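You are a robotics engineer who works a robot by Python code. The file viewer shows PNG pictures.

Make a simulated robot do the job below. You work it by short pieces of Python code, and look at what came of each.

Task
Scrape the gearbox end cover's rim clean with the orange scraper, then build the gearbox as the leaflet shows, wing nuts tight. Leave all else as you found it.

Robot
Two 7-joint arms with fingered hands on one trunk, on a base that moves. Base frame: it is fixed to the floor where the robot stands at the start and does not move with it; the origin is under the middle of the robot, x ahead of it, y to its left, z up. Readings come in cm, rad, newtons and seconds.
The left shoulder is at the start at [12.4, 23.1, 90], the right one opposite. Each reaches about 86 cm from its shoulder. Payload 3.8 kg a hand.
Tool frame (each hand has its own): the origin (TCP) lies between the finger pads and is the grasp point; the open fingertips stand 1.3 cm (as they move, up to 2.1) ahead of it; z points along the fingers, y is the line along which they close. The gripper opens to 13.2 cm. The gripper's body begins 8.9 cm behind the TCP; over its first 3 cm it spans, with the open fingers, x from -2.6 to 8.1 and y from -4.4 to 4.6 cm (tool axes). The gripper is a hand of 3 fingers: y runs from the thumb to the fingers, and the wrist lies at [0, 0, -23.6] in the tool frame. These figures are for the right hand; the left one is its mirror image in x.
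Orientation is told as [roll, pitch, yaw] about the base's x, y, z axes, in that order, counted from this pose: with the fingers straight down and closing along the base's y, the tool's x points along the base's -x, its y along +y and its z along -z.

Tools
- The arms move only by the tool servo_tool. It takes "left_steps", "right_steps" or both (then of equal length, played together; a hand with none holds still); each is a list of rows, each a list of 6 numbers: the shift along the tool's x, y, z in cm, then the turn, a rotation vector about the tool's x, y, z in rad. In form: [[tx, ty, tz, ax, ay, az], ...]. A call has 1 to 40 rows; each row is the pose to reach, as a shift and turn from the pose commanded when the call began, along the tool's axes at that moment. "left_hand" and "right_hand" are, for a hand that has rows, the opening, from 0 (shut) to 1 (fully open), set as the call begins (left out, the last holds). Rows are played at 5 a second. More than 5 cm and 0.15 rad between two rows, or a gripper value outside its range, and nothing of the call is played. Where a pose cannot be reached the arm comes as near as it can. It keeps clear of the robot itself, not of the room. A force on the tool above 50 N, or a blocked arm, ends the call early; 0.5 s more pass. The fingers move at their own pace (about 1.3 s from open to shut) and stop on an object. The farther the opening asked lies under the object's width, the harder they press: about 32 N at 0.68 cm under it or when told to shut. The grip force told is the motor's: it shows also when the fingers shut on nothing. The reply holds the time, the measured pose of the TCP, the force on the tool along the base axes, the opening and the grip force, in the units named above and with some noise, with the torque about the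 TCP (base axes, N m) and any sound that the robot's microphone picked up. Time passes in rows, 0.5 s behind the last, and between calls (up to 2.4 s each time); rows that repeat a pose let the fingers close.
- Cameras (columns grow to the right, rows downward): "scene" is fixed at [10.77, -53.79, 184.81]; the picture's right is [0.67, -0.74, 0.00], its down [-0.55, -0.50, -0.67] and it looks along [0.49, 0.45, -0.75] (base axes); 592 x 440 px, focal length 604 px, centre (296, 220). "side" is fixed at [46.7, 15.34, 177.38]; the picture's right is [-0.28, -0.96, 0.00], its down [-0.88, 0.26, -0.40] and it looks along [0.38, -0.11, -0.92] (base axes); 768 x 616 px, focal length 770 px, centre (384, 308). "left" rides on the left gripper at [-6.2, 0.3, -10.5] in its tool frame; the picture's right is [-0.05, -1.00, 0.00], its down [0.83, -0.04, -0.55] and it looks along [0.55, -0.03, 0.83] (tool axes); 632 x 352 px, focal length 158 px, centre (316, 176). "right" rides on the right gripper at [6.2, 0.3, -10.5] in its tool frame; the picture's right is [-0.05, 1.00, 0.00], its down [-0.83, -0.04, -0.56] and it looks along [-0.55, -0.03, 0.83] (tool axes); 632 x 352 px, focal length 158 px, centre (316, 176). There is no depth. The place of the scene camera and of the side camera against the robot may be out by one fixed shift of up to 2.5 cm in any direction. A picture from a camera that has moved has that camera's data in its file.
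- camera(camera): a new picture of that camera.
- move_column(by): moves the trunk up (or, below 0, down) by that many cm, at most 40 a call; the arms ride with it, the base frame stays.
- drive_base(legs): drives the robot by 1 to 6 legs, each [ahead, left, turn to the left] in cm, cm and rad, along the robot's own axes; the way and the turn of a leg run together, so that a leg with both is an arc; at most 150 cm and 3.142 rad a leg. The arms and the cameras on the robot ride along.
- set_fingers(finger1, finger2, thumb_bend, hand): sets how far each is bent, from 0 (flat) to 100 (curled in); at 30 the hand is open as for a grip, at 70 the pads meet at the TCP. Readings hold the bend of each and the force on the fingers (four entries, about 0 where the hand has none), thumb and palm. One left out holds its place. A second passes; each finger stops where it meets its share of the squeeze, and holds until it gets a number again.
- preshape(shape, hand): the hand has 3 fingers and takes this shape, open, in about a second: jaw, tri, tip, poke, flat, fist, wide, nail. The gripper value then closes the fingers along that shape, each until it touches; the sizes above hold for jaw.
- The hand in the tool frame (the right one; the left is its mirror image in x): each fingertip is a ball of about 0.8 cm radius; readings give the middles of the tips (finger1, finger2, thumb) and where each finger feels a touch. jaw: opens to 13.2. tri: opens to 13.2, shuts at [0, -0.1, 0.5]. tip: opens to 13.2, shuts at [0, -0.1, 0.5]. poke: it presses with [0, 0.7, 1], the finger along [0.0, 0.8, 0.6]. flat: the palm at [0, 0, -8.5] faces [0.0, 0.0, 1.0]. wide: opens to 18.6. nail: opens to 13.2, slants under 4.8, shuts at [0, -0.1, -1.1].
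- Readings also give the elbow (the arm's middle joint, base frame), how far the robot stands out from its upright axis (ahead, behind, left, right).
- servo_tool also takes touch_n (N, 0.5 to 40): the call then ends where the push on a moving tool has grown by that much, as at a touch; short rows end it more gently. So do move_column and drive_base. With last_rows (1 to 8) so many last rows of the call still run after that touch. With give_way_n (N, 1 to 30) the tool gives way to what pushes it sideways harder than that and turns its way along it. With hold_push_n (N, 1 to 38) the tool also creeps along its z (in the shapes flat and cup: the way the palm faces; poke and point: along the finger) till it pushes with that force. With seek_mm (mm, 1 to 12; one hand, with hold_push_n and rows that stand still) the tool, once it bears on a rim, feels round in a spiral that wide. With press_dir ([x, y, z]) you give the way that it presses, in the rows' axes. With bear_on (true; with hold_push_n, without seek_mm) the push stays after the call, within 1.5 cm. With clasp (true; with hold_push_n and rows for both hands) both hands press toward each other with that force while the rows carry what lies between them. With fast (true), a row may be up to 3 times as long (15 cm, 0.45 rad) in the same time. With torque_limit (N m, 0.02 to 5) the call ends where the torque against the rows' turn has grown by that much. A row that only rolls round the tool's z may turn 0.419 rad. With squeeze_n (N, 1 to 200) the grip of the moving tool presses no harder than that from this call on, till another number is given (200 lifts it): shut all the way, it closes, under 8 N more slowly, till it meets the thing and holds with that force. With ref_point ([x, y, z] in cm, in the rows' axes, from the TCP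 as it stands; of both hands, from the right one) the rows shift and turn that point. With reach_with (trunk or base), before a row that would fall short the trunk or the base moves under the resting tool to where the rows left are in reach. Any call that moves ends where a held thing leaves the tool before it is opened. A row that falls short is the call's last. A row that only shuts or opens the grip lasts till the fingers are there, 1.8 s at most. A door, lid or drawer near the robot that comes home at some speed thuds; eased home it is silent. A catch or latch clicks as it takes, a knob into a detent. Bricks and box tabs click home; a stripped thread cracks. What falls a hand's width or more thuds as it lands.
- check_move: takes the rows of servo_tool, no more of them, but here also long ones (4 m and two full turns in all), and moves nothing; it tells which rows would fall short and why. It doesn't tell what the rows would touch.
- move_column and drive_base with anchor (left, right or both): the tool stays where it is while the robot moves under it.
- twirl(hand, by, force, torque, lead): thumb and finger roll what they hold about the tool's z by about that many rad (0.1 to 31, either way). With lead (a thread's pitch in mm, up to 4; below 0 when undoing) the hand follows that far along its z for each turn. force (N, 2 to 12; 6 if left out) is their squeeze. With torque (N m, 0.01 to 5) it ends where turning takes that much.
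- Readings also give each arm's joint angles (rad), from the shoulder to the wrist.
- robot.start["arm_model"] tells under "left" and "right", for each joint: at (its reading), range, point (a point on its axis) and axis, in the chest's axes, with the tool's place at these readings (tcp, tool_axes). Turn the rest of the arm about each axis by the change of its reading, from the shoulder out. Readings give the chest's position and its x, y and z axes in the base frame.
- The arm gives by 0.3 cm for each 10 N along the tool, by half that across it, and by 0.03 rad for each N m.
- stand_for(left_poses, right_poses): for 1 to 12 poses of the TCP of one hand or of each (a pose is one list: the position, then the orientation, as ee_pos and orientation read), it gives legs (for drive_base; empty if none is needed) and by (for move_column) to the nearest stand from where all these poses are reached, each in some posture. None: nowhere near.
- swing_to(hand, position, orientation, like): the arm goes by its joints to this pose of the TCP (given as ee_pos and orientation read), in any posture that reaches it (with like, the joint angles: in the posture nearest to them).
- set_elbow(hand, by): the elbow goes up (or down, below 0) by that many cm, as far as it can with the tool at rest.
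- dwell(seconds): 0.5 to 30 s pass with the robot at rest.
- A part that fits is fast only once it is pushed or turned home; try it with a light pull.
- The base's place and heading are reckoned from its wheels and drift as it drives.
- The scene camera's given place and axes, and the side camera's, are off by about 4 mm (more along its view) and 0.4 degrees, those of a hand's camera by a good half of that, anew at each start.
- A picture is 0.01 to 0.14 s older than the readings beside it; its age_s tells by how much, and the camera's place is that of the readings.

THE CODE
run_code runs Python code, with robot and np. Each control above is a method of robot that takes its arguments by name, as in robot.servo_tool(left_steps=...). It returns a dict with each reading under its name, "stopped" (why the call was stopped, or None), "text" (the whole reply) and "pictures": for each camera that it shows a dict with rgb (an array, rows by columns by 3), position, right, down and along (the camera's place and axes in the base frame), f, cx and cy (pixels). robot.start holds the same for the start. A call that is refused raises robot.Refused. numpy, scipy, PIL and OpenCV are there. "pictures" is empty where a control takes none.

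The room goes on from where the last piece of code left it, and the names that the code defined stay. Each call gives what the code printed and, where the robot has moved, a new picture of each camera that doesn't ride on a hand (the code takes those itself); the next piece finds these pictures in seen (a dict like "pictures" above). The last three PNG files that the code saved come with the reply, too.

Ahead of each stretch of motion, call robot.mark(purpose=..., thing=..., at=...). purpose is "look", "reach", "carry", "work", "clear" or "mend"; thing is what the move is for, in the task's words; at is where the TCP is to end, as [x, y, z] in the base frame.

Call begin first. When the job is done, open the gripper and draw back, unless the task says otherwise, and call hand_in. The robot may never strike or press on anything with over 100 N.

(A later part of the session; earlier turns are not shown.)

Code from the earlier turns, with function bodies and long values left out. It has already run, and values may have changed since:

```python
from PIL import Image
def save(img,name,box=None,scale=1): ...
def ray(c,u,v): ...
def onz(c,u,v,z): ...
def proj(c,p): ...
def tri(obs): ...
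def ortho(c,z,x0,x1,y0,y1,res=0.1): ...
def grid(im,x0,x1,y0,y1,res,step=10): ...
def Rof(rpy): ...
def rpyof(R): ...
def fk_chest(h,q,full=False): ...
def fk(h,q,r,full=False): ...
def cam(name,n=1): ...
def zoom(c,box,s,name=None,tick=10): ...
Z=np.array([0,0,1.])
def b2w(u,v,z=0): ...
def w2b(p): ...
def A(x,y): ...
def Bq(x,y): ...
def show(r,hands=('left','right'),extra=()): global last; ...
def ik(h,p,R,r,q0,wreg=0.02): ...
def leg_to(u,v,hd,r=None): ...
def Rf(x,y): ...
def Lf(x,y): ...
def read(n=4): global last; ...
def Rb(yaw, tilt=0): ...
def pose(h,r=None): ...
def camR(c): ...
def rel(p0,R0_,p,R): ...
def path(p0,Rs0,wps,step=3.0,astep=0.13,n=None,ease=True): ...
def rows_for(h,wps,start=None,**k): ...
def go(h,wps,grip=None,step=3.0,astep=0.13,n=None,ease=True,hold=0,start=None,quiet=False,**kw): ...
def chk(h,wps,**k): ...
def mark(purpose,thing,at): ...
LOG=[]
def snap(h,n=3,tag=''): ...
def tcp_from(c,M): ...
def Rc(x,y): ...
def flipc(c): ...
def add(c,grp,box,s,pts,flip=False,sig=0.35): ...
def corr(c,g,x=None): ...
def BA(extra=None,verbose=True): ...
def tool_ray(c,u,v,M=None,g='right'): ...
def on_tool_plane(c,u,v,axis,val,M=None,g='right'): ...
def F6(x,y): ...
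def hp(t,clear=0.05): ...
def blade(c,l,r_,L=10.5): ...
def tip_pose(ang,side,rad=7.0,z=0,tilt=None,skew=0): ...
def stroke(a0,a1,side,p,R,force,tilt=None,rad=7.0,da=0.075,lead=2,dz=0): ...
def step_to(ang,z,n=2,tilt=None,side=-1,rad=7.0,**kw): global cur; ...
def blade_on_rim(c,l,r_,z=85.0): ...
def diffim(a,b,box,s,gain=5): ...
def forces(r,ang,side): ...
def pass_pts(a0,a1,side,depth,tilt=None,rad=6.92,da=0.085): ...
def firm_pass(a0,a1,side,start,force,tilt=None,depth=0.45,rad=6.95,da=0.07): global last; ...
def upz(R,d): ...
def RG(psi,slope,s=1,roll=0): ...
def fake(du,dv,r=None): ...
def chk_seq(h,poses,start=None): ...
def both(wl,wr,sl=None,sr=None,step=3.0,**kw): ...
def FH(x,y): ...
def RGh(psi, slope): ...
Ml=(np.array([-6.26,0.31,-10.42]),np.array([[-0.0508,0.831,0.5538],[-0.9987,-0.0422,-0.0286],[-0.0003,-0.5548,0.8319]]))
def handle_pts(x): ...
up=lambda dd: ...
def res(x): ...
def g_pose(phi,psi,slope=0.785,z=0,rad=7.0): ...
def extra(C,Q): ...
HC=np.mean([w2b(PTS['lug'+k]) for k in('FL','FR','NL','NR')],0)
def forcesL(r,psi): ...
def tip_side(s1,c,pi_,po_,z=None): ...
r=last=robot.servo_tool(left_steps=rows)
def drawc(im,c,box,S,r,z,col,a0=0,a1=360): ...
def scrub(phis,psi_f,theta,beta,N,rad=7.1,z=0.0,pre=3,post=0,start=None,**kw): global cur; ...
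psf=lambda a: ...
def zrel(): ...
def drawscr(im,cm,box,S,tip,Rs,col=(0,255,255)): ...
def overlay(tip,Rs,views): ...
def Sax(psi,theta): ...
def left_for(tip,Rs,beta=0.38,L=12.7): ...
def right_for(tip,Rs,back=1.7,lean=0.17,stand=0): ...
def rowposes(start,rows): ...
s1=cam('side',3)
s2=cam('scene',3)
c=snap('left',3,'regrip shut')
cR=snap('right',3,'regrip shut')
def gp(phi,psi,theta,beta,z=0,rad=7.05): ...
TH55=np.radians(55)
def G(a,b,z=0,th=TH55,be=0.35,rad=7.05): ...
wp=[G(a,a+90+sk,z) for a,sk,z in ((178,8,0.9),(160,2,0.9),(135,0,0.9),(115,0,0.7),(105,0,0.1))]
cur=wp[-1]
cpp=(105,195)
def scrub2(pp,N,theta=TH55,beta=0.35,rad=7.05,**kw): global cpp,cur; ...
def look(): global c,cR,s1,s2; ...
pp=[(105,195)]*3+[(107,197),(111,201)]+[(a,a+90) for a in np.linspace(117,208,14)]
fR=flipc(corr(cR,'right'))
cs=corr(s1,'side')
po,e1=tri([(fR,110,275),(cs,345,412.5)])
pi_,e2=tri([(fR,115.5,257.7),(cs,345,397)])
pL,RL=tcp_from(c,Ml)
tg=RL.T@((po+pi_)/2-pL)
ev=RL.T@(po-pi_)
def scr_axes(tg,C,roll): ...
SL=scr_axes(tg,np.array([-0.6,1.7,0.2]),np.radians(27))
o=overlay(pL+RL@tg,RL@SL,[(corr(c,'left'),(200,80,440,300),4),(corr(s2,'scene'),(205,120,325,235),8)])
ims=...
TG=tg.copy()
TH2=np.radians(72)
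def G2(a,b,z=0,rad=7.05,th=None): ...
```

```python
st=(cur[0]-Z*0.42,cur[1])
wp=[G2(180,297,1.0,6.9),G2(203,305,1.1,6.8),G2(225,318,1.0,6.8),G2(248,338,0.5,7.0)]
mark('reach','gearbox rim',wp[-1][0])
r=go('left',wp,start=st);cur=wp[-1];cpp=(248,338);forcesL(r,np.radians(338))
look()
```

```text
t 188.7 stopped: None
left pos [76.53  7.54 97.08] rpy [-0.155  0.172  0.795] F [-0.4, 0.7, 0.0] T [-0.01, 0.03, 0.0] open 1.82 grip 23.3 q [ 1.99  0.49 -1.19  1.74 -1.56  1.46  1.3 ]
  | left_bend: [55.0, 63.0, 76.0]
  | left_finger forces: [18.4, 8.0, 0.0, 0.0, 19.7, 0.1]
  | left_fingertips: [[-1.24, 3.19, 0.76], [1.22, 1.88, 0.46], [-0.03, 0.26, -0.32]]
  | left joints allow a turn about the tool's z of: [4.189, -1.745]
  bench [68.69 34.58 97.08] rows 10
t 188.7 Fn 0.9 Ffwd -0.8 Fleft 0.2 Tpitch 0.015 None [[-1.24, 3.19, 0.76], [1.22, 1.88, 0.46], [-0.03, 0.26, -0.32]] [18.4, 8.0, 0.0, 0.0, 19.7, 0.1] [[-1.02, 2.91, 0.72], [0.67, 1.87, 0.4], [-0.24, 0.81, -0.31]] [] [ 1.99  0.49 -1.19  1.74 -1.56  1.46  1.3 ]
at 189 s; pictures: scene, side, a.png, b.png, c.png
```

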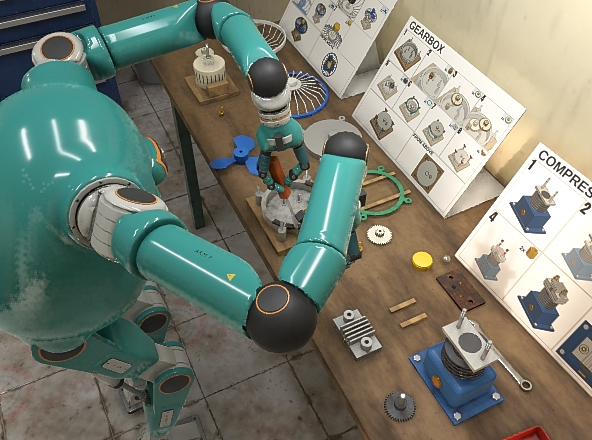

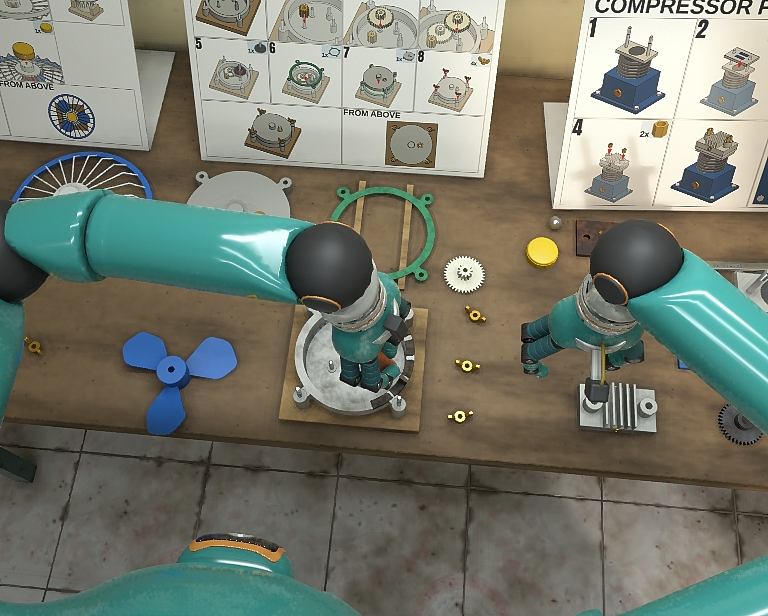

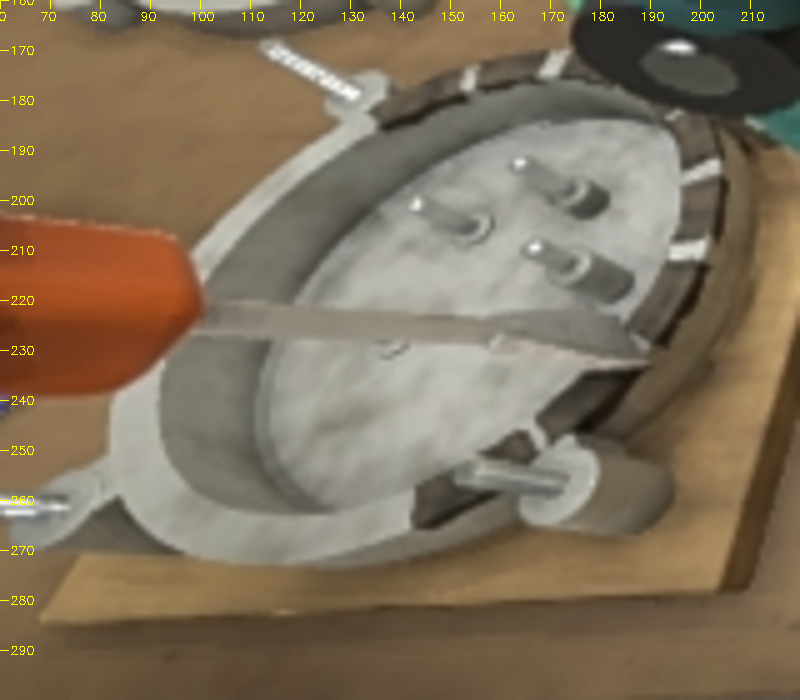

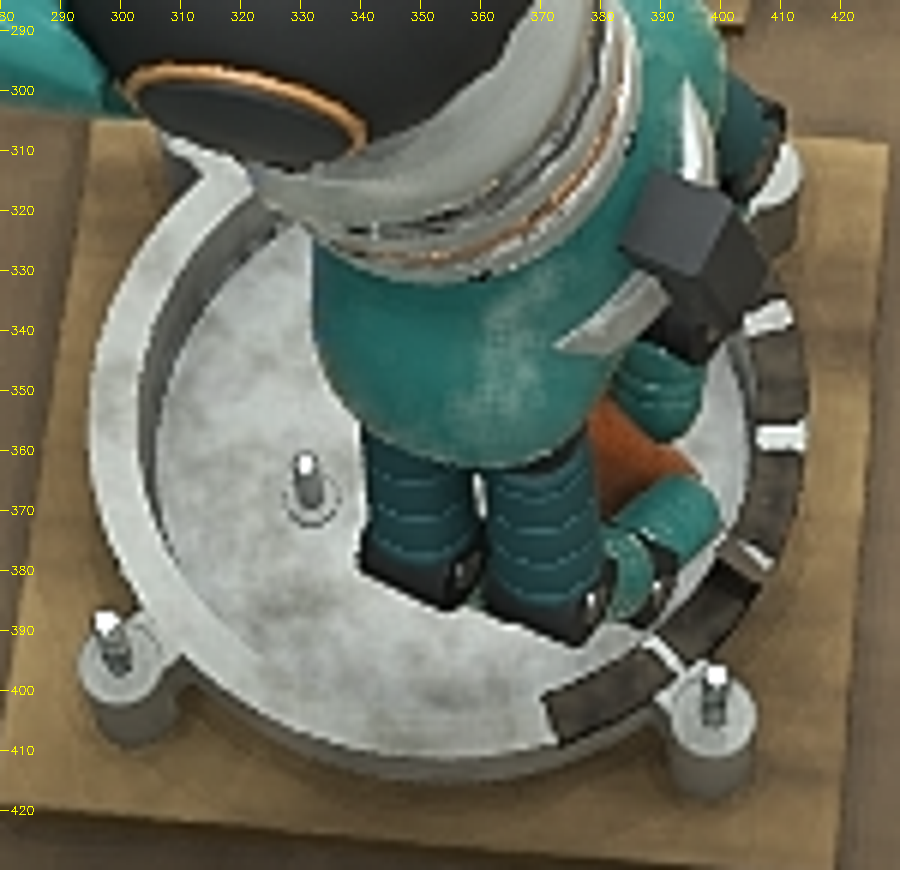

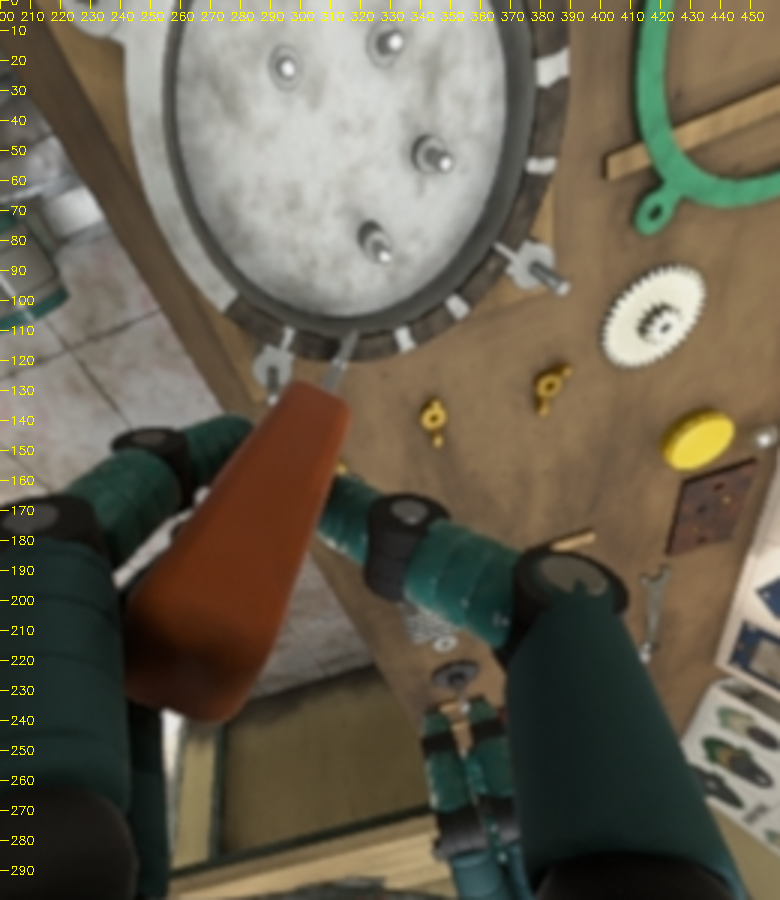

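```python
def scrub3(pp,N,rad=7.0,**kw):
    global cur,cpp
    p0,R0=cur;z=p0[2]-G2(0,0,0,rad)[0][2]
    seq=[];prev=cpp
    for x in pp:
        n=max(1,int(np.ceil(abs(x[1]-prev[1])/8.4)))
        seq+=[(prev[0]+(x[0]-prev[0])*k/n,prev[1]+(x[1]-prev[1])*k/n) for k in range(1,n+1)];prev=x
    poses=[G2(a,b,z,rad) for a,b in seq]
    rows=[rel(p0,R0,*x) for x in poses];print('rows',len(rows))
    mark('work','gearbox rim',poses[-1][0])
    r=robot.servo_tool(left_steps=rows,hold_push_n=N,press_dir=[float(x) for x in R0.T@(-Z)],**kw)
    show(r,('left',));forcesL(r,np.radians(seq[-1][1]));print('bench',w2b(r['left_ee_pos']),'plan',w2b(poses[-1][0]))
    cur=(np.array([poses[-1][0][0],poses[-1][0][1],r['left_ee_pos'][2]]),poses[-1][1]);cpp=seq[-1]
    return r
mark('work','gearbox rim',cur[0])
r=robot.set_fingers(thumb_bend=82,hand='left');forcesL(r,np.radians(338));print(r['left_bend'])
pp=[(248,338)]*4+[(246,336),(242,332)]+[(a,a+90) for a in np.linspace(235,190,7)]
r=scrub3(pp,14)
look()
```

```text
t 189.6 Fn 1.7 Ffwd -0.4 Fleft 0.0 Tpitch -0.013 None [[-1.25, 3.16, 0.75], [1.21, 1.96, 0.61], [0.0, 0.23, -0.33]] [17.3, 6.7, 0.1, 0.1, 17.3, 0.0] [[-1.0, 2.76, 0.74], [0.63, 1.86, 0.44], [-0.23, 0.73, -0.15]] [] [ 1.99  0.49 -1.19  1.74 -1.56  1.46  1.3 ]
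[55.0, 63.0, 75.0]
rows 13
t 192.7 stopped: None
left pos [76.33 13.1  96.46] rpy [-0.194  0.166 -0.218] F [0.0, -2.7, 11.6] T [-0.83, 0.24, 0.1] open 1.74 grip 29.1 q [ 1.86  0.6  -1.1   1.8  -1.4   1.52  0.2 ]
  | left joints allow a turn about the tool's z of: [3.142, -4.014]
t 192.7 Fn 12.5 Ffwd 2.6 Fleft 0.5 Tpitch -0.861 None [[-1.23, 2.66, 0.69], [1.2, 1.95, 0.56], [0.11, -0.19, -0.14]] [23.2, 2.5, 0.0, 0.0, 31.4, 0.0] [[-0.99, 3.76, -5.55], [0.41, 3.89, -5.42], [-0.14, 0.28, 0.01]] [] [ 1.86  0.6  -1.1   1.8  -1.4   1.52  0.2 ]
bench [66.5  39.7  96.46] plan [66.19 39.88 97.24]
at 193 s; pictures: scene, side, a.png, b.png, c.png
```

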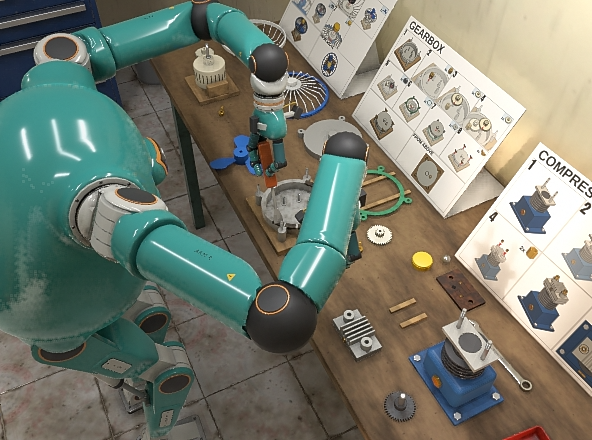

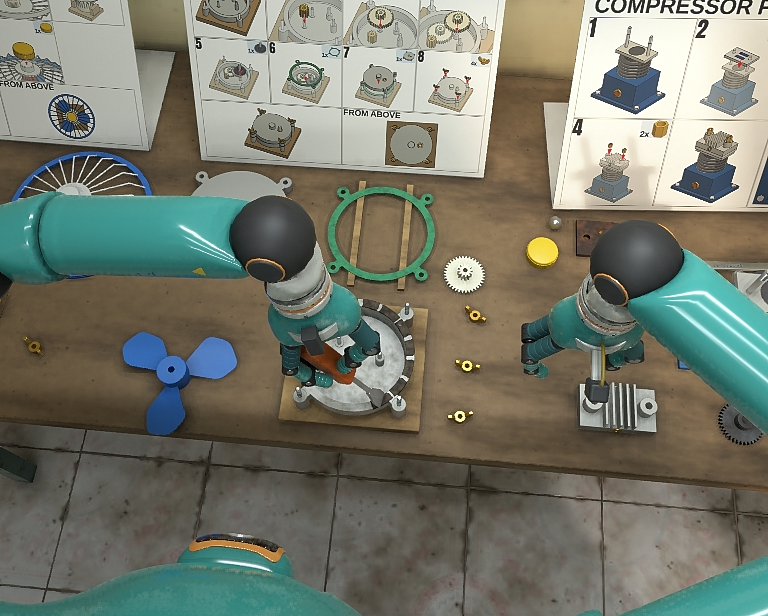

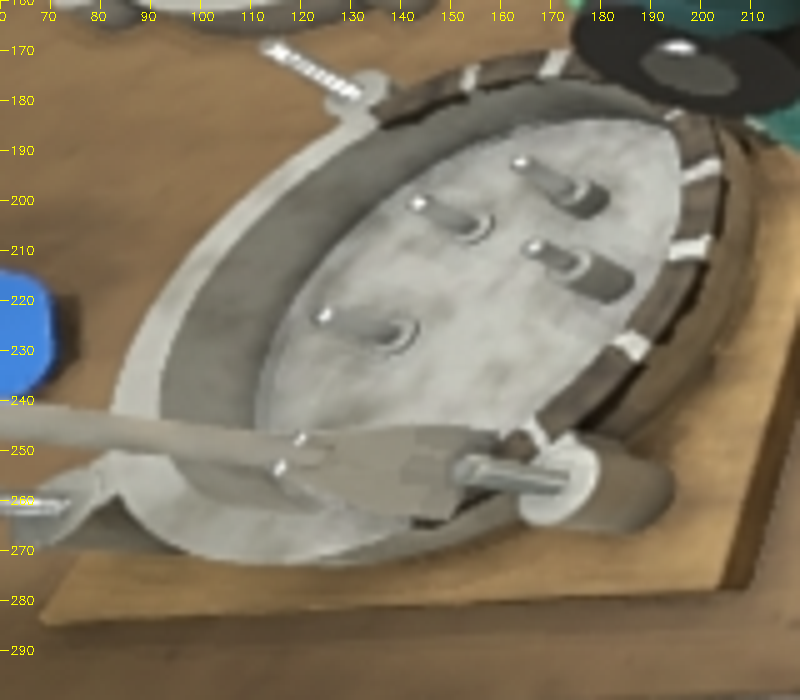

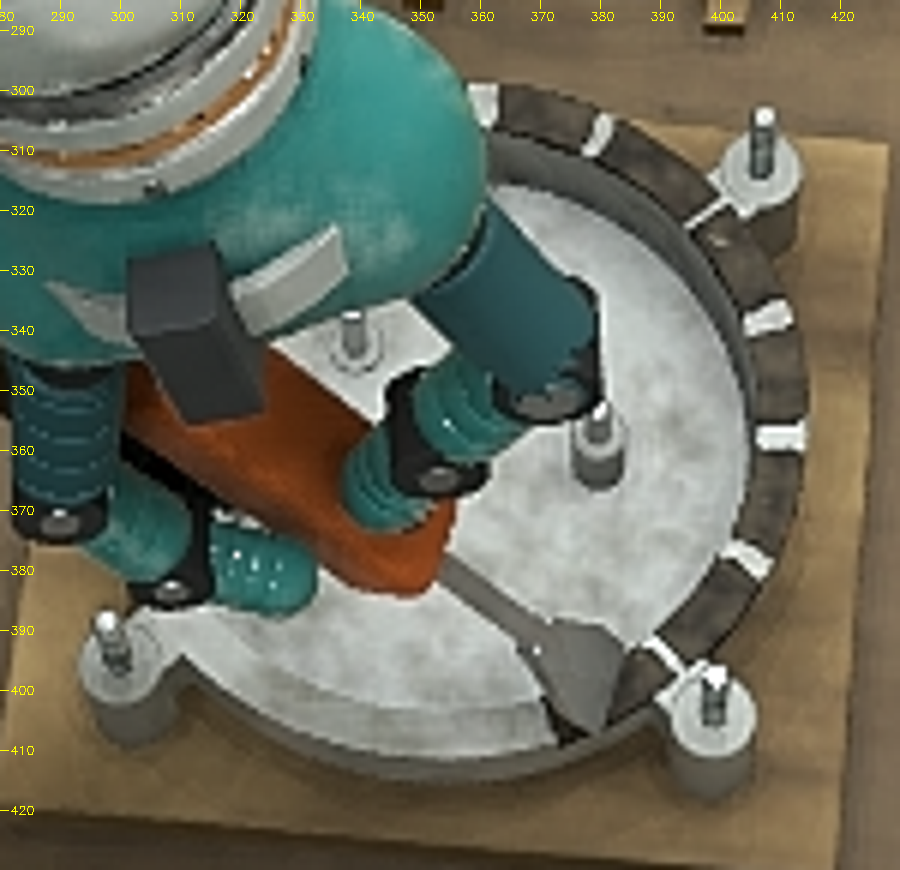

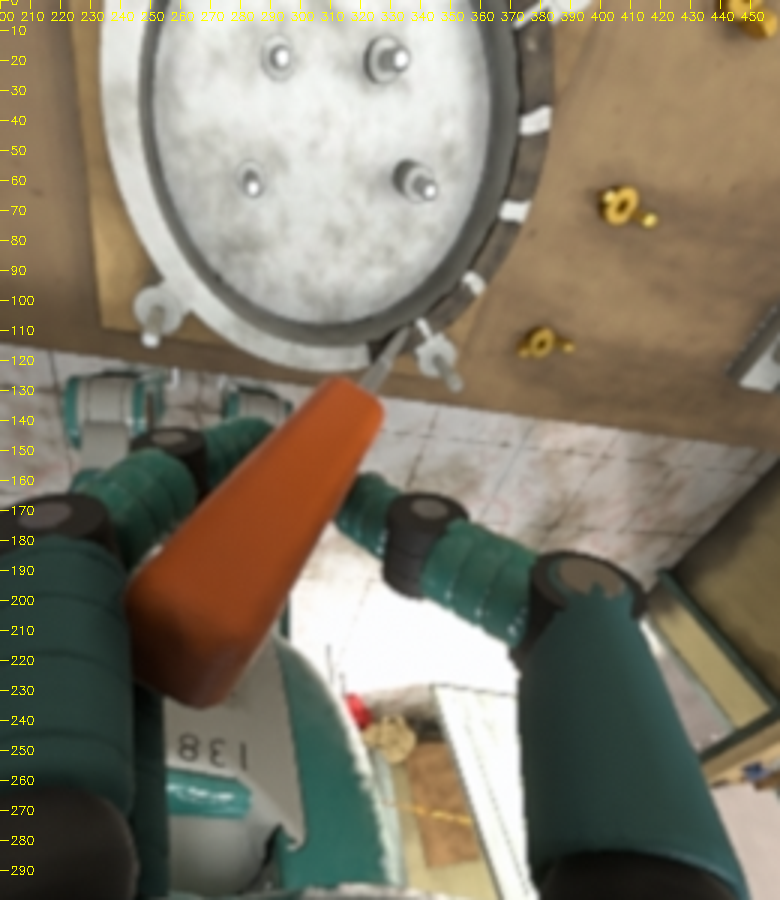

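```python
fR=flipc(corr(cR,'right'));cs=corr(s1,'side')
zoom(s1,(355,375,410,420),16,'a.png');zoom(fR,(125,235,175,275),16,'b.png')
po,e1=tri([(fR,149.5,263.5),(cs,379,407.5)]);pi_,e2=tri([(fR,160,246.5),(cs,385,393.5)])
pL,RL=tcp_from(c,Ml)
print(w2b(po),w2b(pi_),e1,e2,np.linalg.norm(po-pi_))
tg=RL.T@((po+pi_)/2-pL);ev=RL.T@(po-pi_);print('tip in L',tg,'edge',ev/np.linalg.norm(ev))
m=w2b((po+pi_)/2)-HC;print(np.degrees(np.arctan2(m[1],m[0]))%360,np.hypot(*m[:2]))
S2=scr_axes(tg,np.array([-0.45,1.25,0.2]),np.radians(20));print(S2.round(2),np.linalg.norm(tg-[-0.45,1.25,0.2]),[w2b(RL@S2[:,i]) for i in range(3)])
o=overlay(pL+RL@tg,RL@S2,[(corr(c,'left'),(200,80,440,300),4)]);Image.fromarray(o[0]).save('c.png')
```

```text
[65.49 35.7  85.  ] [67.3  35.11 85.25] [array([-0. ,  0.2]), array([-0. , -0.2])] [array([-0.1,  0.6]), array([-0. , -0.6])] 1.9280423389933008
tip in L [-1.14 -1.98 11.89] edge [0.85 0.49 0.19]
213.6811422424189 7.068284740058094
[[ 0.93 -0.36 -0.06]
 [ 0.34  0.9  -0.27]
 [ 0.15  0.23  0.96]] 12.149462331173954 [array([-0.99,  0.16, -0.05]), array([ 0.16,  0.88, -0.45]), array([-0.02, -0.45, -0.89])]
at 193 s; pictures: a.png, b.png, c.png
```

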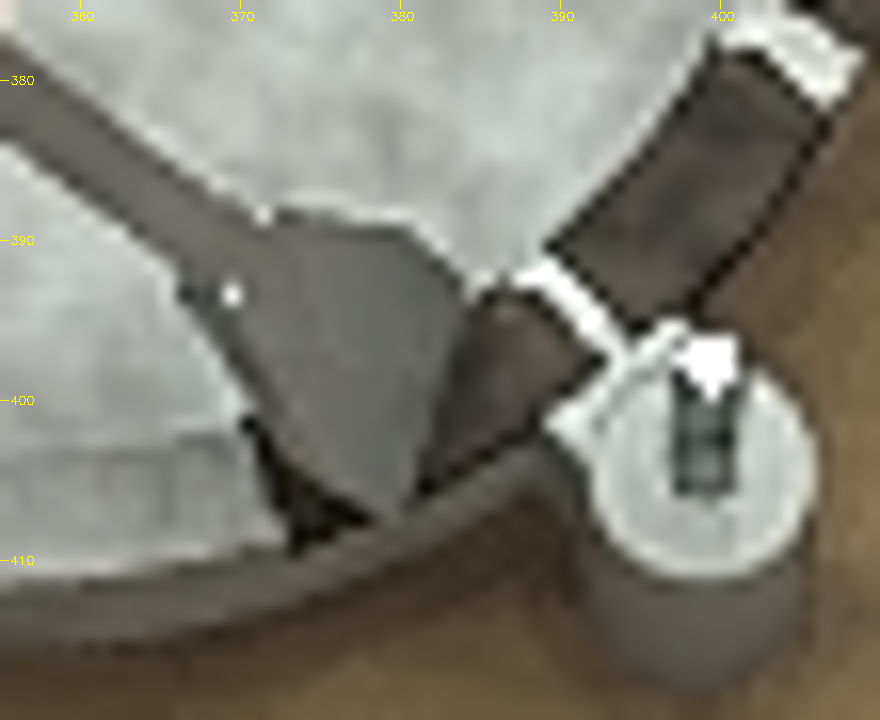

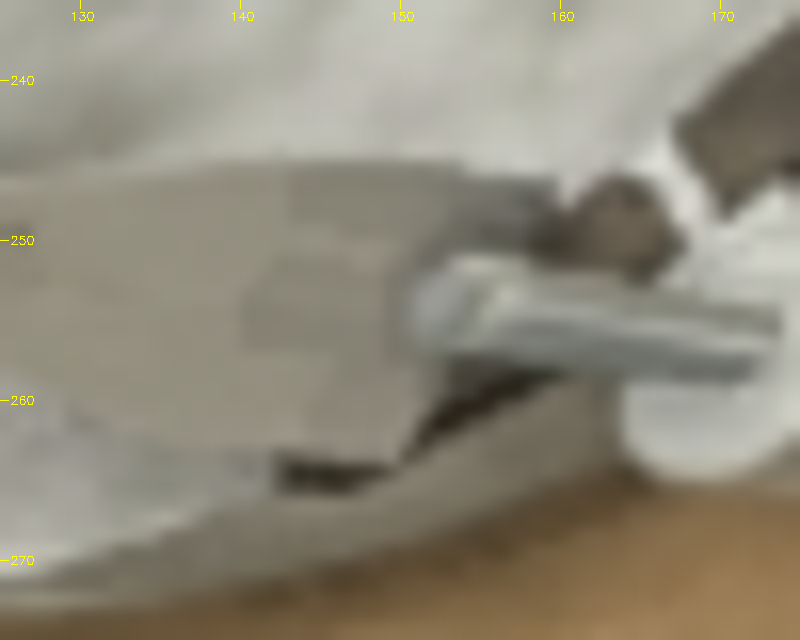

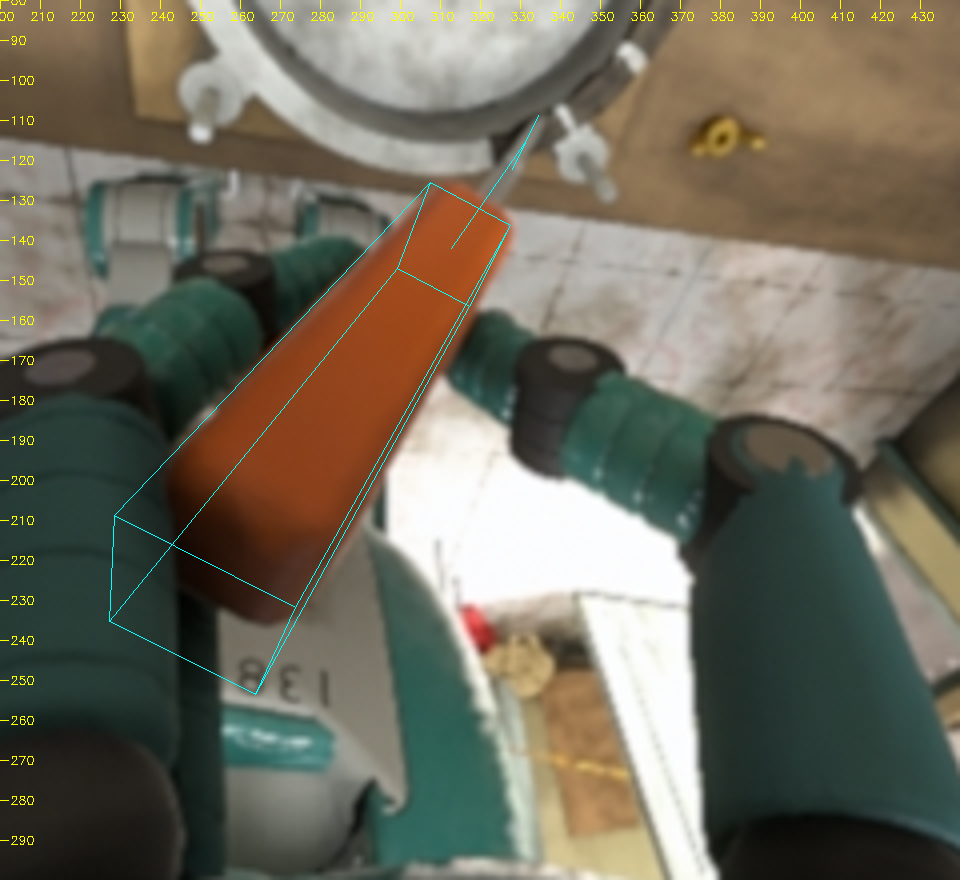

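```python
TG=np.array([-1.05,-0.9,11.9])
m=w2b(cur[0]+cur[1]@TG)-HC;cpp=(np.degrees(np.arctan2(m[1],m[0]))%360,280);print(cpp,np.hypot(*m[:2]))
pp=[(cpp[0]+1,286),(202,294),(206,302),(211,310)]+[(a,a+100) for a in np.arange(218,287,8.3)]
r=scrub3(pp,14,rad=6.98)
look()
```

```text
(np.float64(198.85483039981995), 280) 6.974555433903877
rows 13
t 195.8 stopped: None
left pos [78.06  4.67 96.92] rpy [-0.146  0.173  1.602] F [-3.0, -0.3, 13.7] T [0.08, 0.09, 0.02] open 1.83 grip 22.2 q [ 2.06  0.36 -1.24  1.59 -1.66  1.55  2.1 ]
  | left joints allow a turn about the tool's z of: [5.061, -0.873]
t 195.8 Fn 14.6 Ffwd -3.0 Fleft -0.1 Tpitch 0.085 None [[-1.15, 3.16, 0.62], [1.12, 2.12, 0.59], [0.02, 0.06, -0.3]] [21.2, 2.4, 0.0, 0.0, 21.0, 0.0] [[-0.97, 2.63, 0.64], [0.37, 3.59, -6.09], [-0.24, 0.73, -0.3]] [] [ 2.06  0.36 -1.24  1.59 -1.66  1.55  2.1 ]
bench [71.15 32.45 96.92] plan [71.16 32.36 96.46]
at 196 s; pictures: scene, side, a.png, b.png, c.png
```

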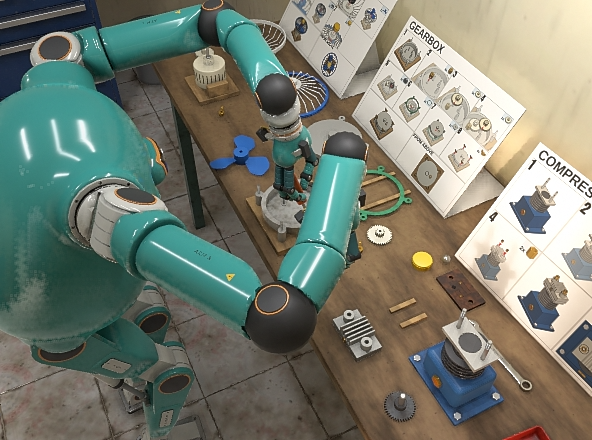

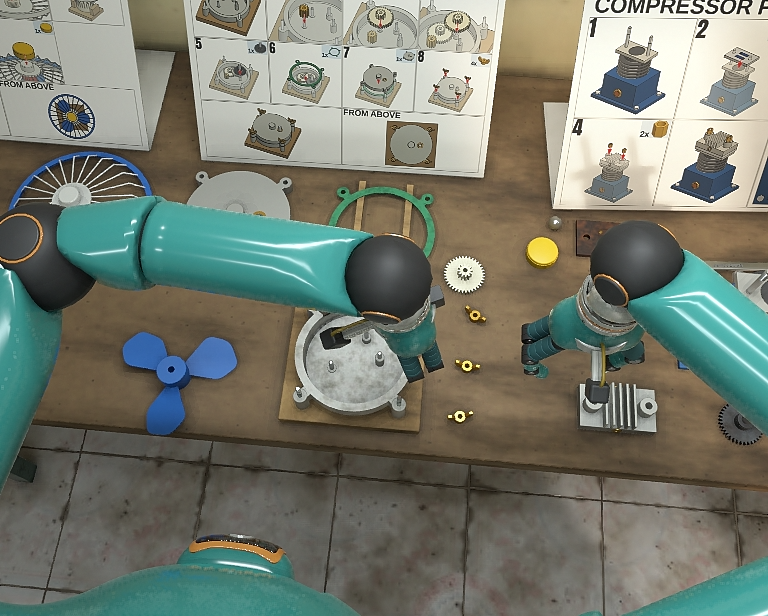

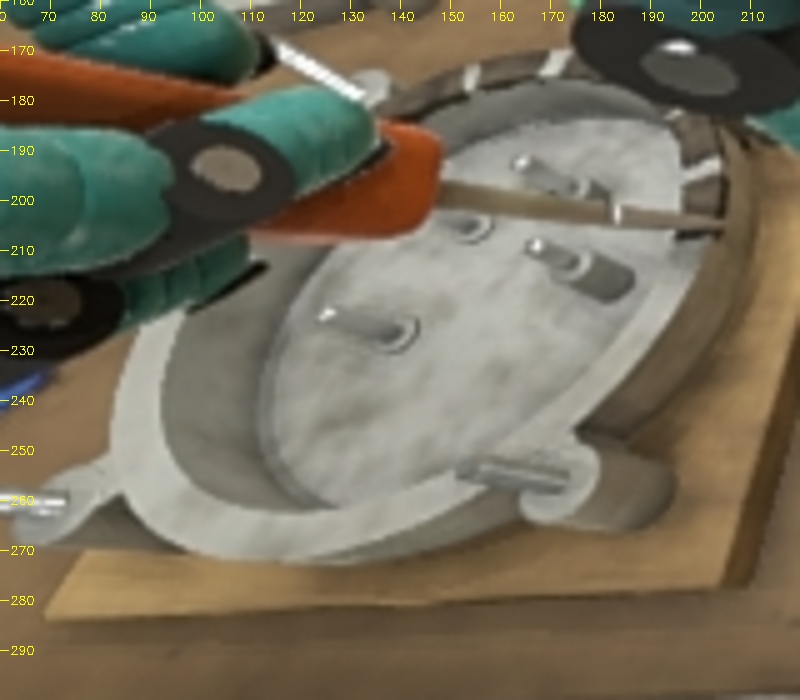

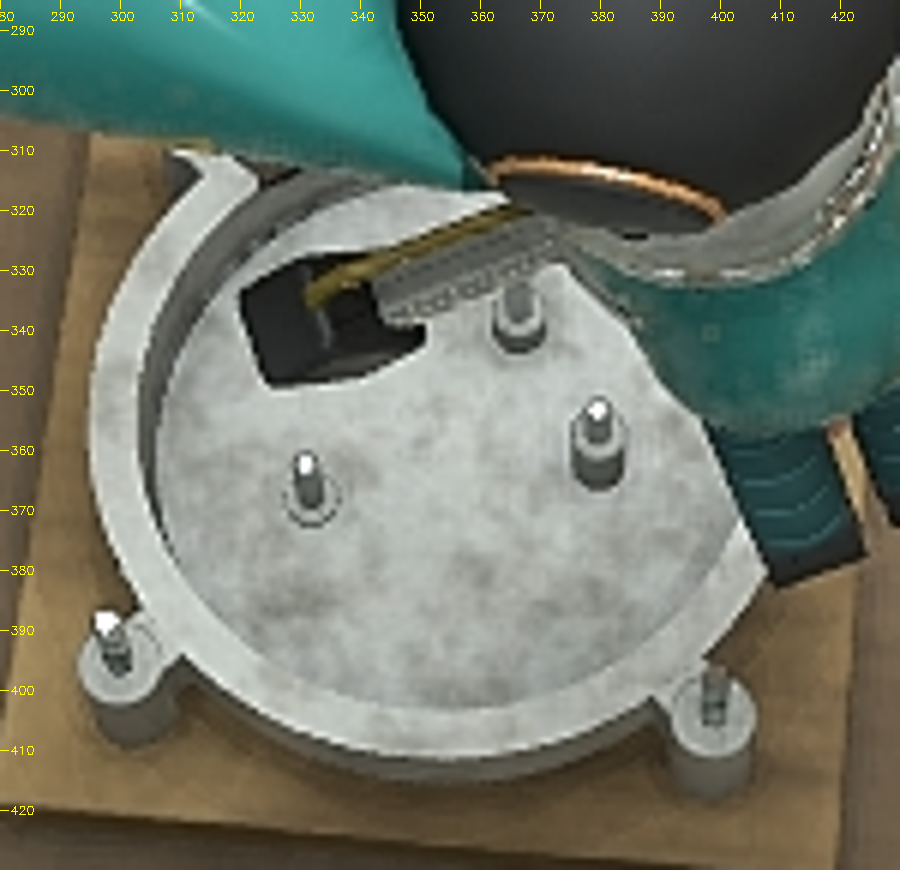

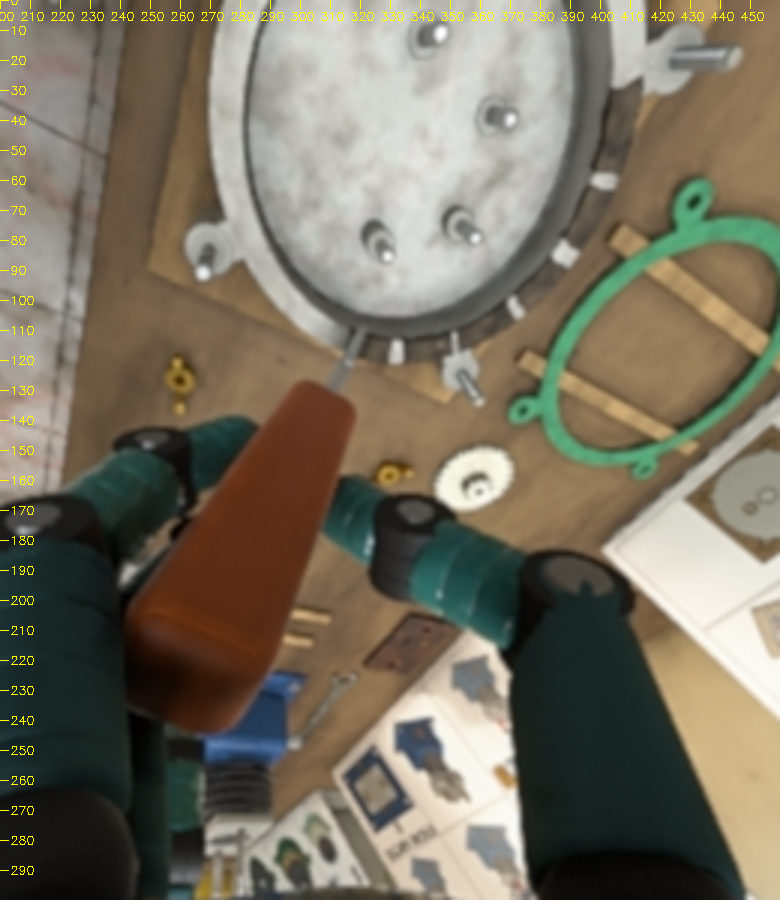

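```python
print(cpp)
z=cur[0][2]-G2(0,0,0,6.98)[0][2]
aa=np.r_[287,291,np.arange(298,421,8.1)]
pp=[(a,a+np.interp(a,[330,420],[100,88])) for a in aa]
chk_seq('left',[G2(a,b,z,6.98) for a,b in pp]);print(np.round(pp[-6:]),len(pp))
q=np.array(last['left_joint angles'])
for a,b in pp[::3]:
    q,e=ik('left',*G2(a,b,z,6.98),last,q);print(round(a),q.round(2),round(e,2))
```

```text
(np.float64(284.4000000000001), np.float64(384.4000000000001))
left hand would fall short: row 16, 17, 18 (row 16: joint 3, 7 at its end (1 is at the shoulder); short by 0.5 cm and 0.087 rad; another posture of the arm reaches the last pose; with reach_with the robot looks for a place from which the rows are in reach)
left fingertips at the last pose, as now bent (base frame): [[88.9, 9.4, 94.9], [90.2, 11.5, 95.6], [88.0, 12.2, 96.5]]
[[379. 472.]
 [387. 479.]
 [395. 487.]
 [403. 494.]
 [411. 501.]
 [420. 508.]] 18
287 [ 2.07  0.34 -1.24  1.57 -1.66  1.56  2.13] 0.0
306 [ 2.1   0.3  -1.26  1.44 -1.66  1.61  2.38] 0.0
330 [ 2.11  0.25 -1.28  1.27 -1.65  1.67  2.68] 0.0
355 [ 2.11  0.25 -1.29  1.18 -1.63  1.73  2.95] 0.0
379 [ 2.6   0.18 -2.2   1.13 -0.68  1.25  3.  ] 0.0
403 [ 2.73  0.08 -2.57  1.13 -0.2   1.21  3.  ] 1.89
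at 196 s; pictures: scene, side
```

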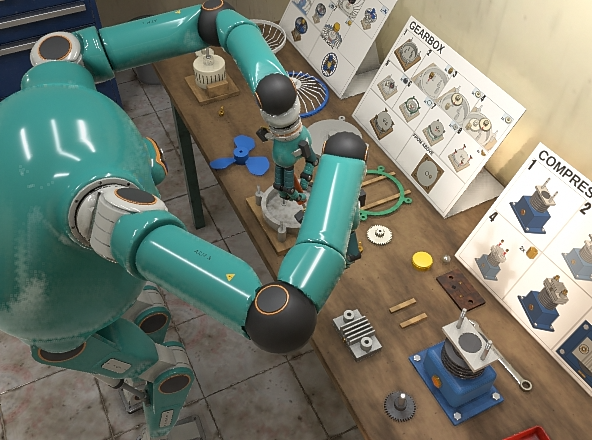

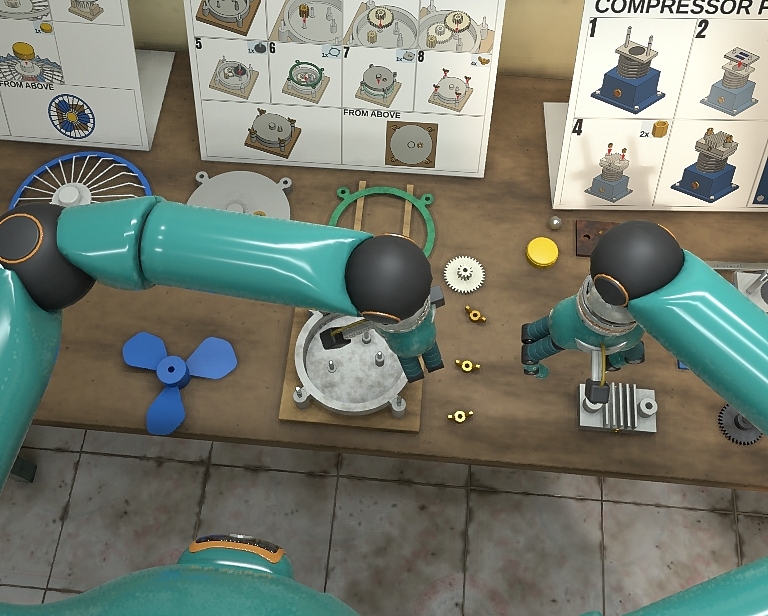

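```python
aa=np.r_[285,288,np.arange(294,372,8.4)]
pp=[(a,a+np.interp(a,[320,370],[100,91])) for a in aa]
r=scrub3(pp,14,rad=6.98)
look()
```

```text
rows 12
t 198.7 stopped: None
left pos [87.11  6.63 96.99] rpy [-0.136  0.169  2.934] F [-2.4, -4.4, 13.1] T [-0.22, 0.12, -0.05] open 1.88 grip 20.3 q [ 1.91  0.19 -0.96  1.18 -1.95  1.98  3.03]
  | left joints allow a turn about the tool's z of: [5.934, 0.0]
t 198.7 Fn 14.0 Ffwd -4.8 Fleft 1.6 Tpitch 0.238 None [[-1.15, 3.16, 0.62], [1.12, 2.12, 0.59], [0.04, 0.22, -0.33]] [20.1, 2.1, 0.0, 0.0, 18.4, 0.0] [[-1.05, 2.69, 0.72], [0.46, 1.84, 0.52], [-0.23, 0.67, -0.28]] [] [ 1.91  0.19 -0.96  1.18 -1.95  1.98  3.03]
bench [78.88 37.54 96.99] plan [78.68 37.67 96.92]
at 199 s; pictures: scene, side, a.png, b.png, c.png
```

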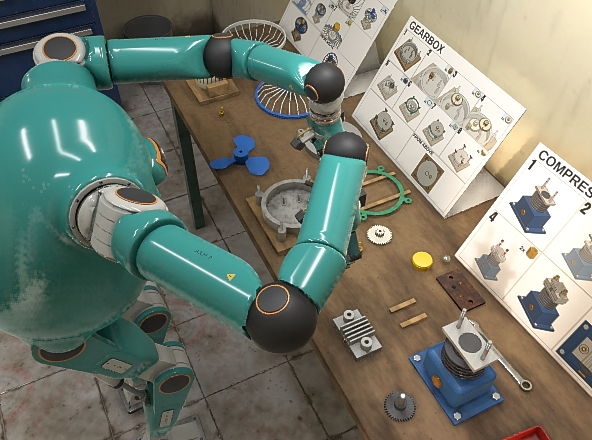

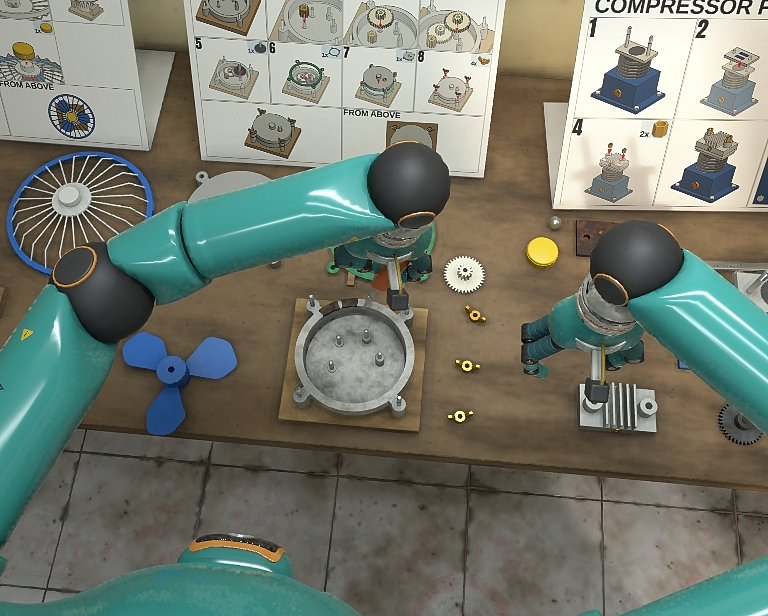

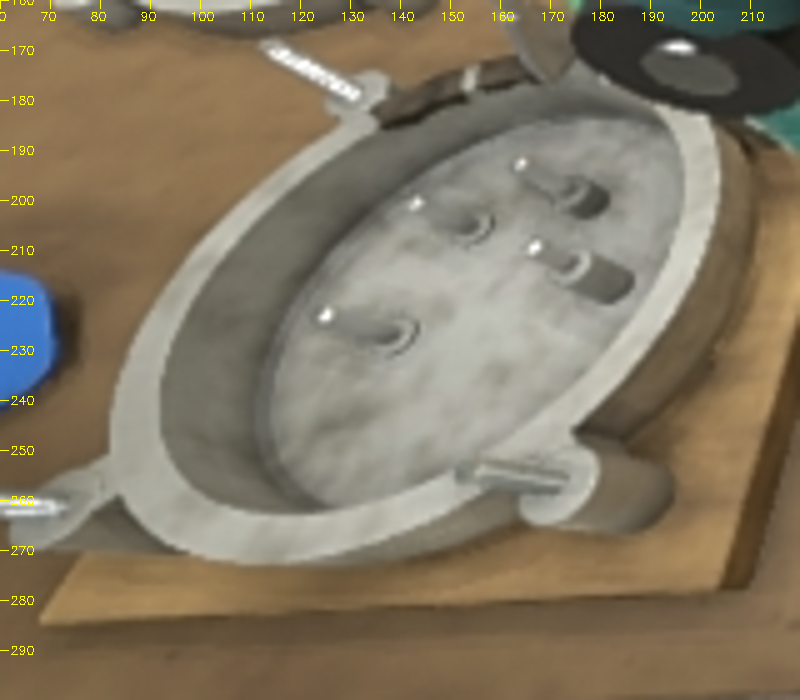

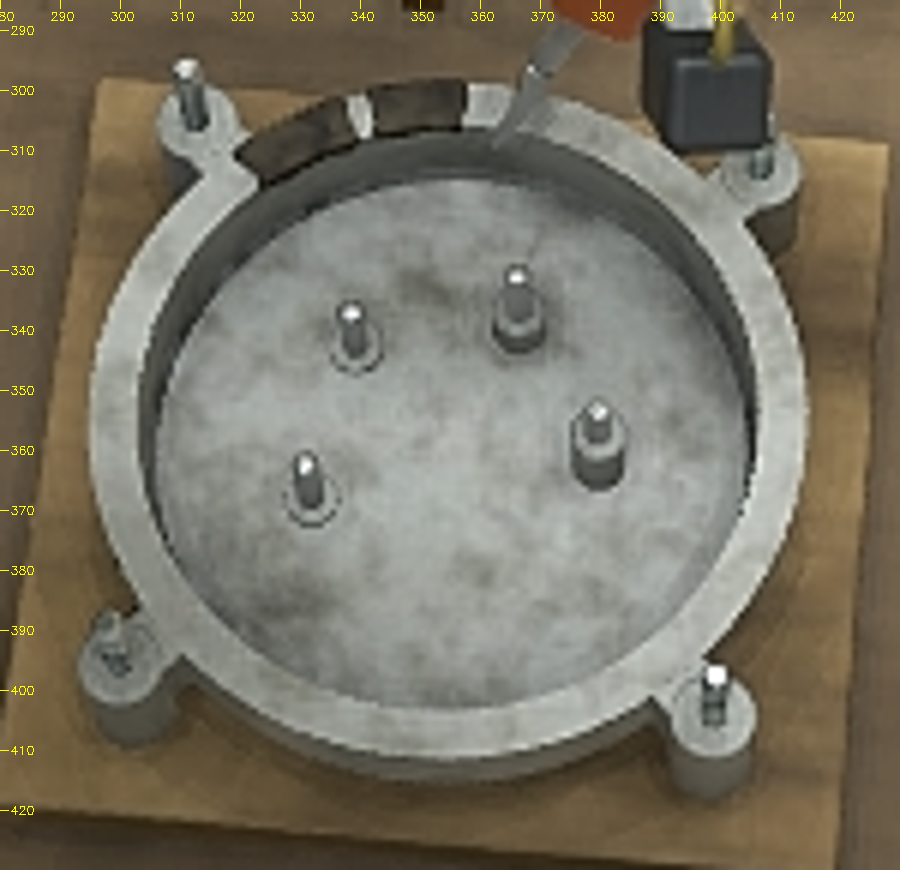

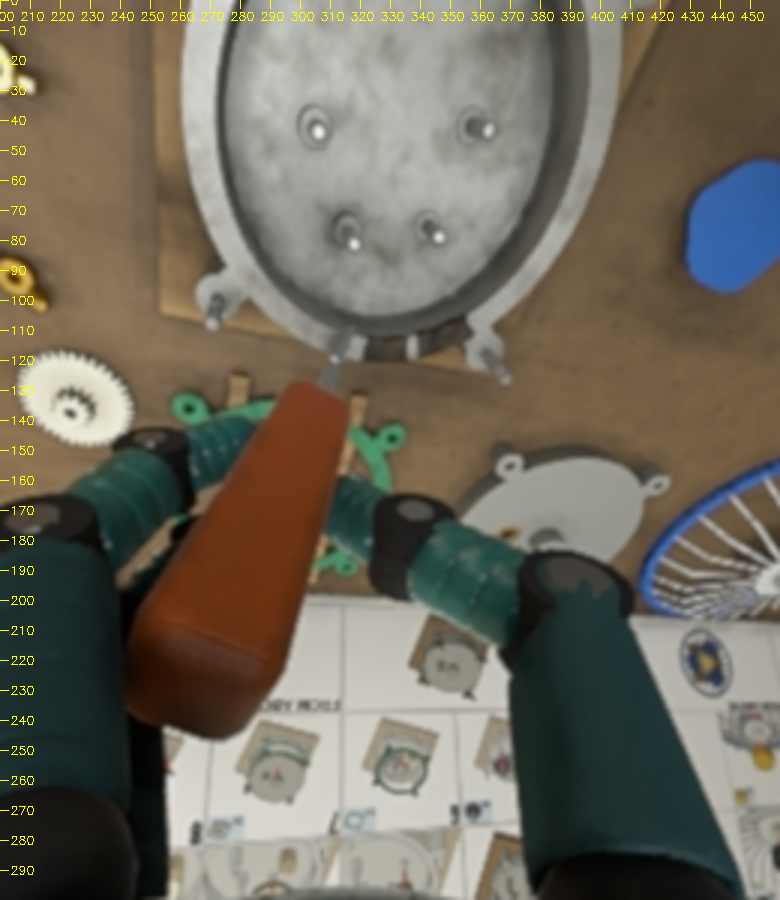

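```python
pL,RL=tcp_from(c,Ml);tipw=pL+RL@np.array([-0.94,0.25,11.8]);m=w2b(tipw)-HC;print(np.degrees(np.arctan2(m[1],m[0]))%360,np.hypot(*m[:2]),m[2])
TG=cur[1].T@(tipw-cur[0]);print(TG,cpp)
a0=np.degrees(np.arctan2(m[1],m[0]))%360;cpp=(a0,cpp[1])
z=cur[0][2]-G2(0,0,0,6.98)[0][2]
for hend in (462,468,476):
    aa=np.r_[a0+2,a0+6,np.linspace(a0+13,406,6)]
    pp=[(a,np.interp(a,[a0,406],[cpp[1],hend])) for a in aa]
    chk_seq('left',[G2(a,b,z,6.9) for a,b in pp],start=cur)
    q=np.array(last['left_joint angles'])
    for a,b in pp[1::2]:
        q,e=ik('left',*G2(a,b,z,6.9),last,q);print(round(a),q.round(2),round(e,2))
```

```text
357.4071115063337 7.581470504948221 0.11611474299891711
[-0.66  0.73 11.98] (np.float64(369.5999999999998), np.float64(460.6719999999998))
left hand would fall short: row 1, 2, 3, 4, 5, 6, 7, 8 (row 1: joint 6, 7 at its end (1 is at the shoulder); short by 0.8 cm and 0.0 rad; another posture of the arm reaches the last pose; with reach_with the robot looks for a place from which the rows are in reach)
left fingertips at the last pose, as now bent (base frame): [[85.0, 10.1, 94.8], [87.5, 10.6, 95.5], [86.4, 12.6, 96.4]]
363 [ 1.9   0.19 -0.94  1.18 -1.97  2.01  3.  ] 1.06
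378 [ 1.89  0.24 -0.95  1.23 -1.94  2.01  3.  ] 1.73
392 [ 1.88  0.29 -0.96  1.28 -1.91  2.01  3.  ] 2.62
406 [ 1.87  0.33 -0.97  1.33 -1.87  2.01  3.  ] 3.7
left hand would fall short: row 1, 2, 3, 4, 5, 6, 7, 8 (row 1: joint 6, 7 at its end (1 is at the shoulder); short by 0.8 cm and 0.0 rad; another posture of the arm reaches the last pose; with reach_with the robot looks for a place from which the rows are in reach)
left fingertips at the last pose, as now bent (base frame): [[85.4, 9.8, 94.8], [87.8, 10.6, 95.5], [86.5, 12.4, 96.4]]
363 [ 1.9   0.18 -0.94  1.16 -1.98  2.01  3.  ] 1.23
378 [ 1.9   0.22 -0.95  1.17 -1.95  2.01  3.  ] 2.32
392 [ 1.9   0.25 -0.96  1.18 -1.92  2.01  3.  ] 3.66
406 [ 1.9   0.28 -0.98  1.18 -1.88  2.01  3.  ] 5.2
left hand would fall short: row 1, 2, 3, 4, 5, 6, 7, 8 (row 1: joint 6, 7 at its end (1 is at the shoulder); short by 0.8 cm and 0.017 rad; another posture of the arm reaches the last pose; with reach_with the robot looks for a place from which the rows are in reach)
left fingertips at the last pose, as now bent (base frame): [[86.0, 9.5, 94.8], [88.2, 10.6, 95.5], [86.7, 12.2, 96.4]]
363 [ 1.91  0.17 -0.94  1.14 -1.98  2.01  3.  ] 1.46
378 [ 1.92  0.19 -0.94  1.09 -1.96  2.01  3.  ] 3.05
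392 [ 1.93  0.19 -0.96  1.02 -1.93  2.01  3.  ] 4.88
406 [ 1.97  0.19 -0.99  0.92 -1.89  2.01  3.  ] 6.85
at 199 s; pictures: scene, side
```

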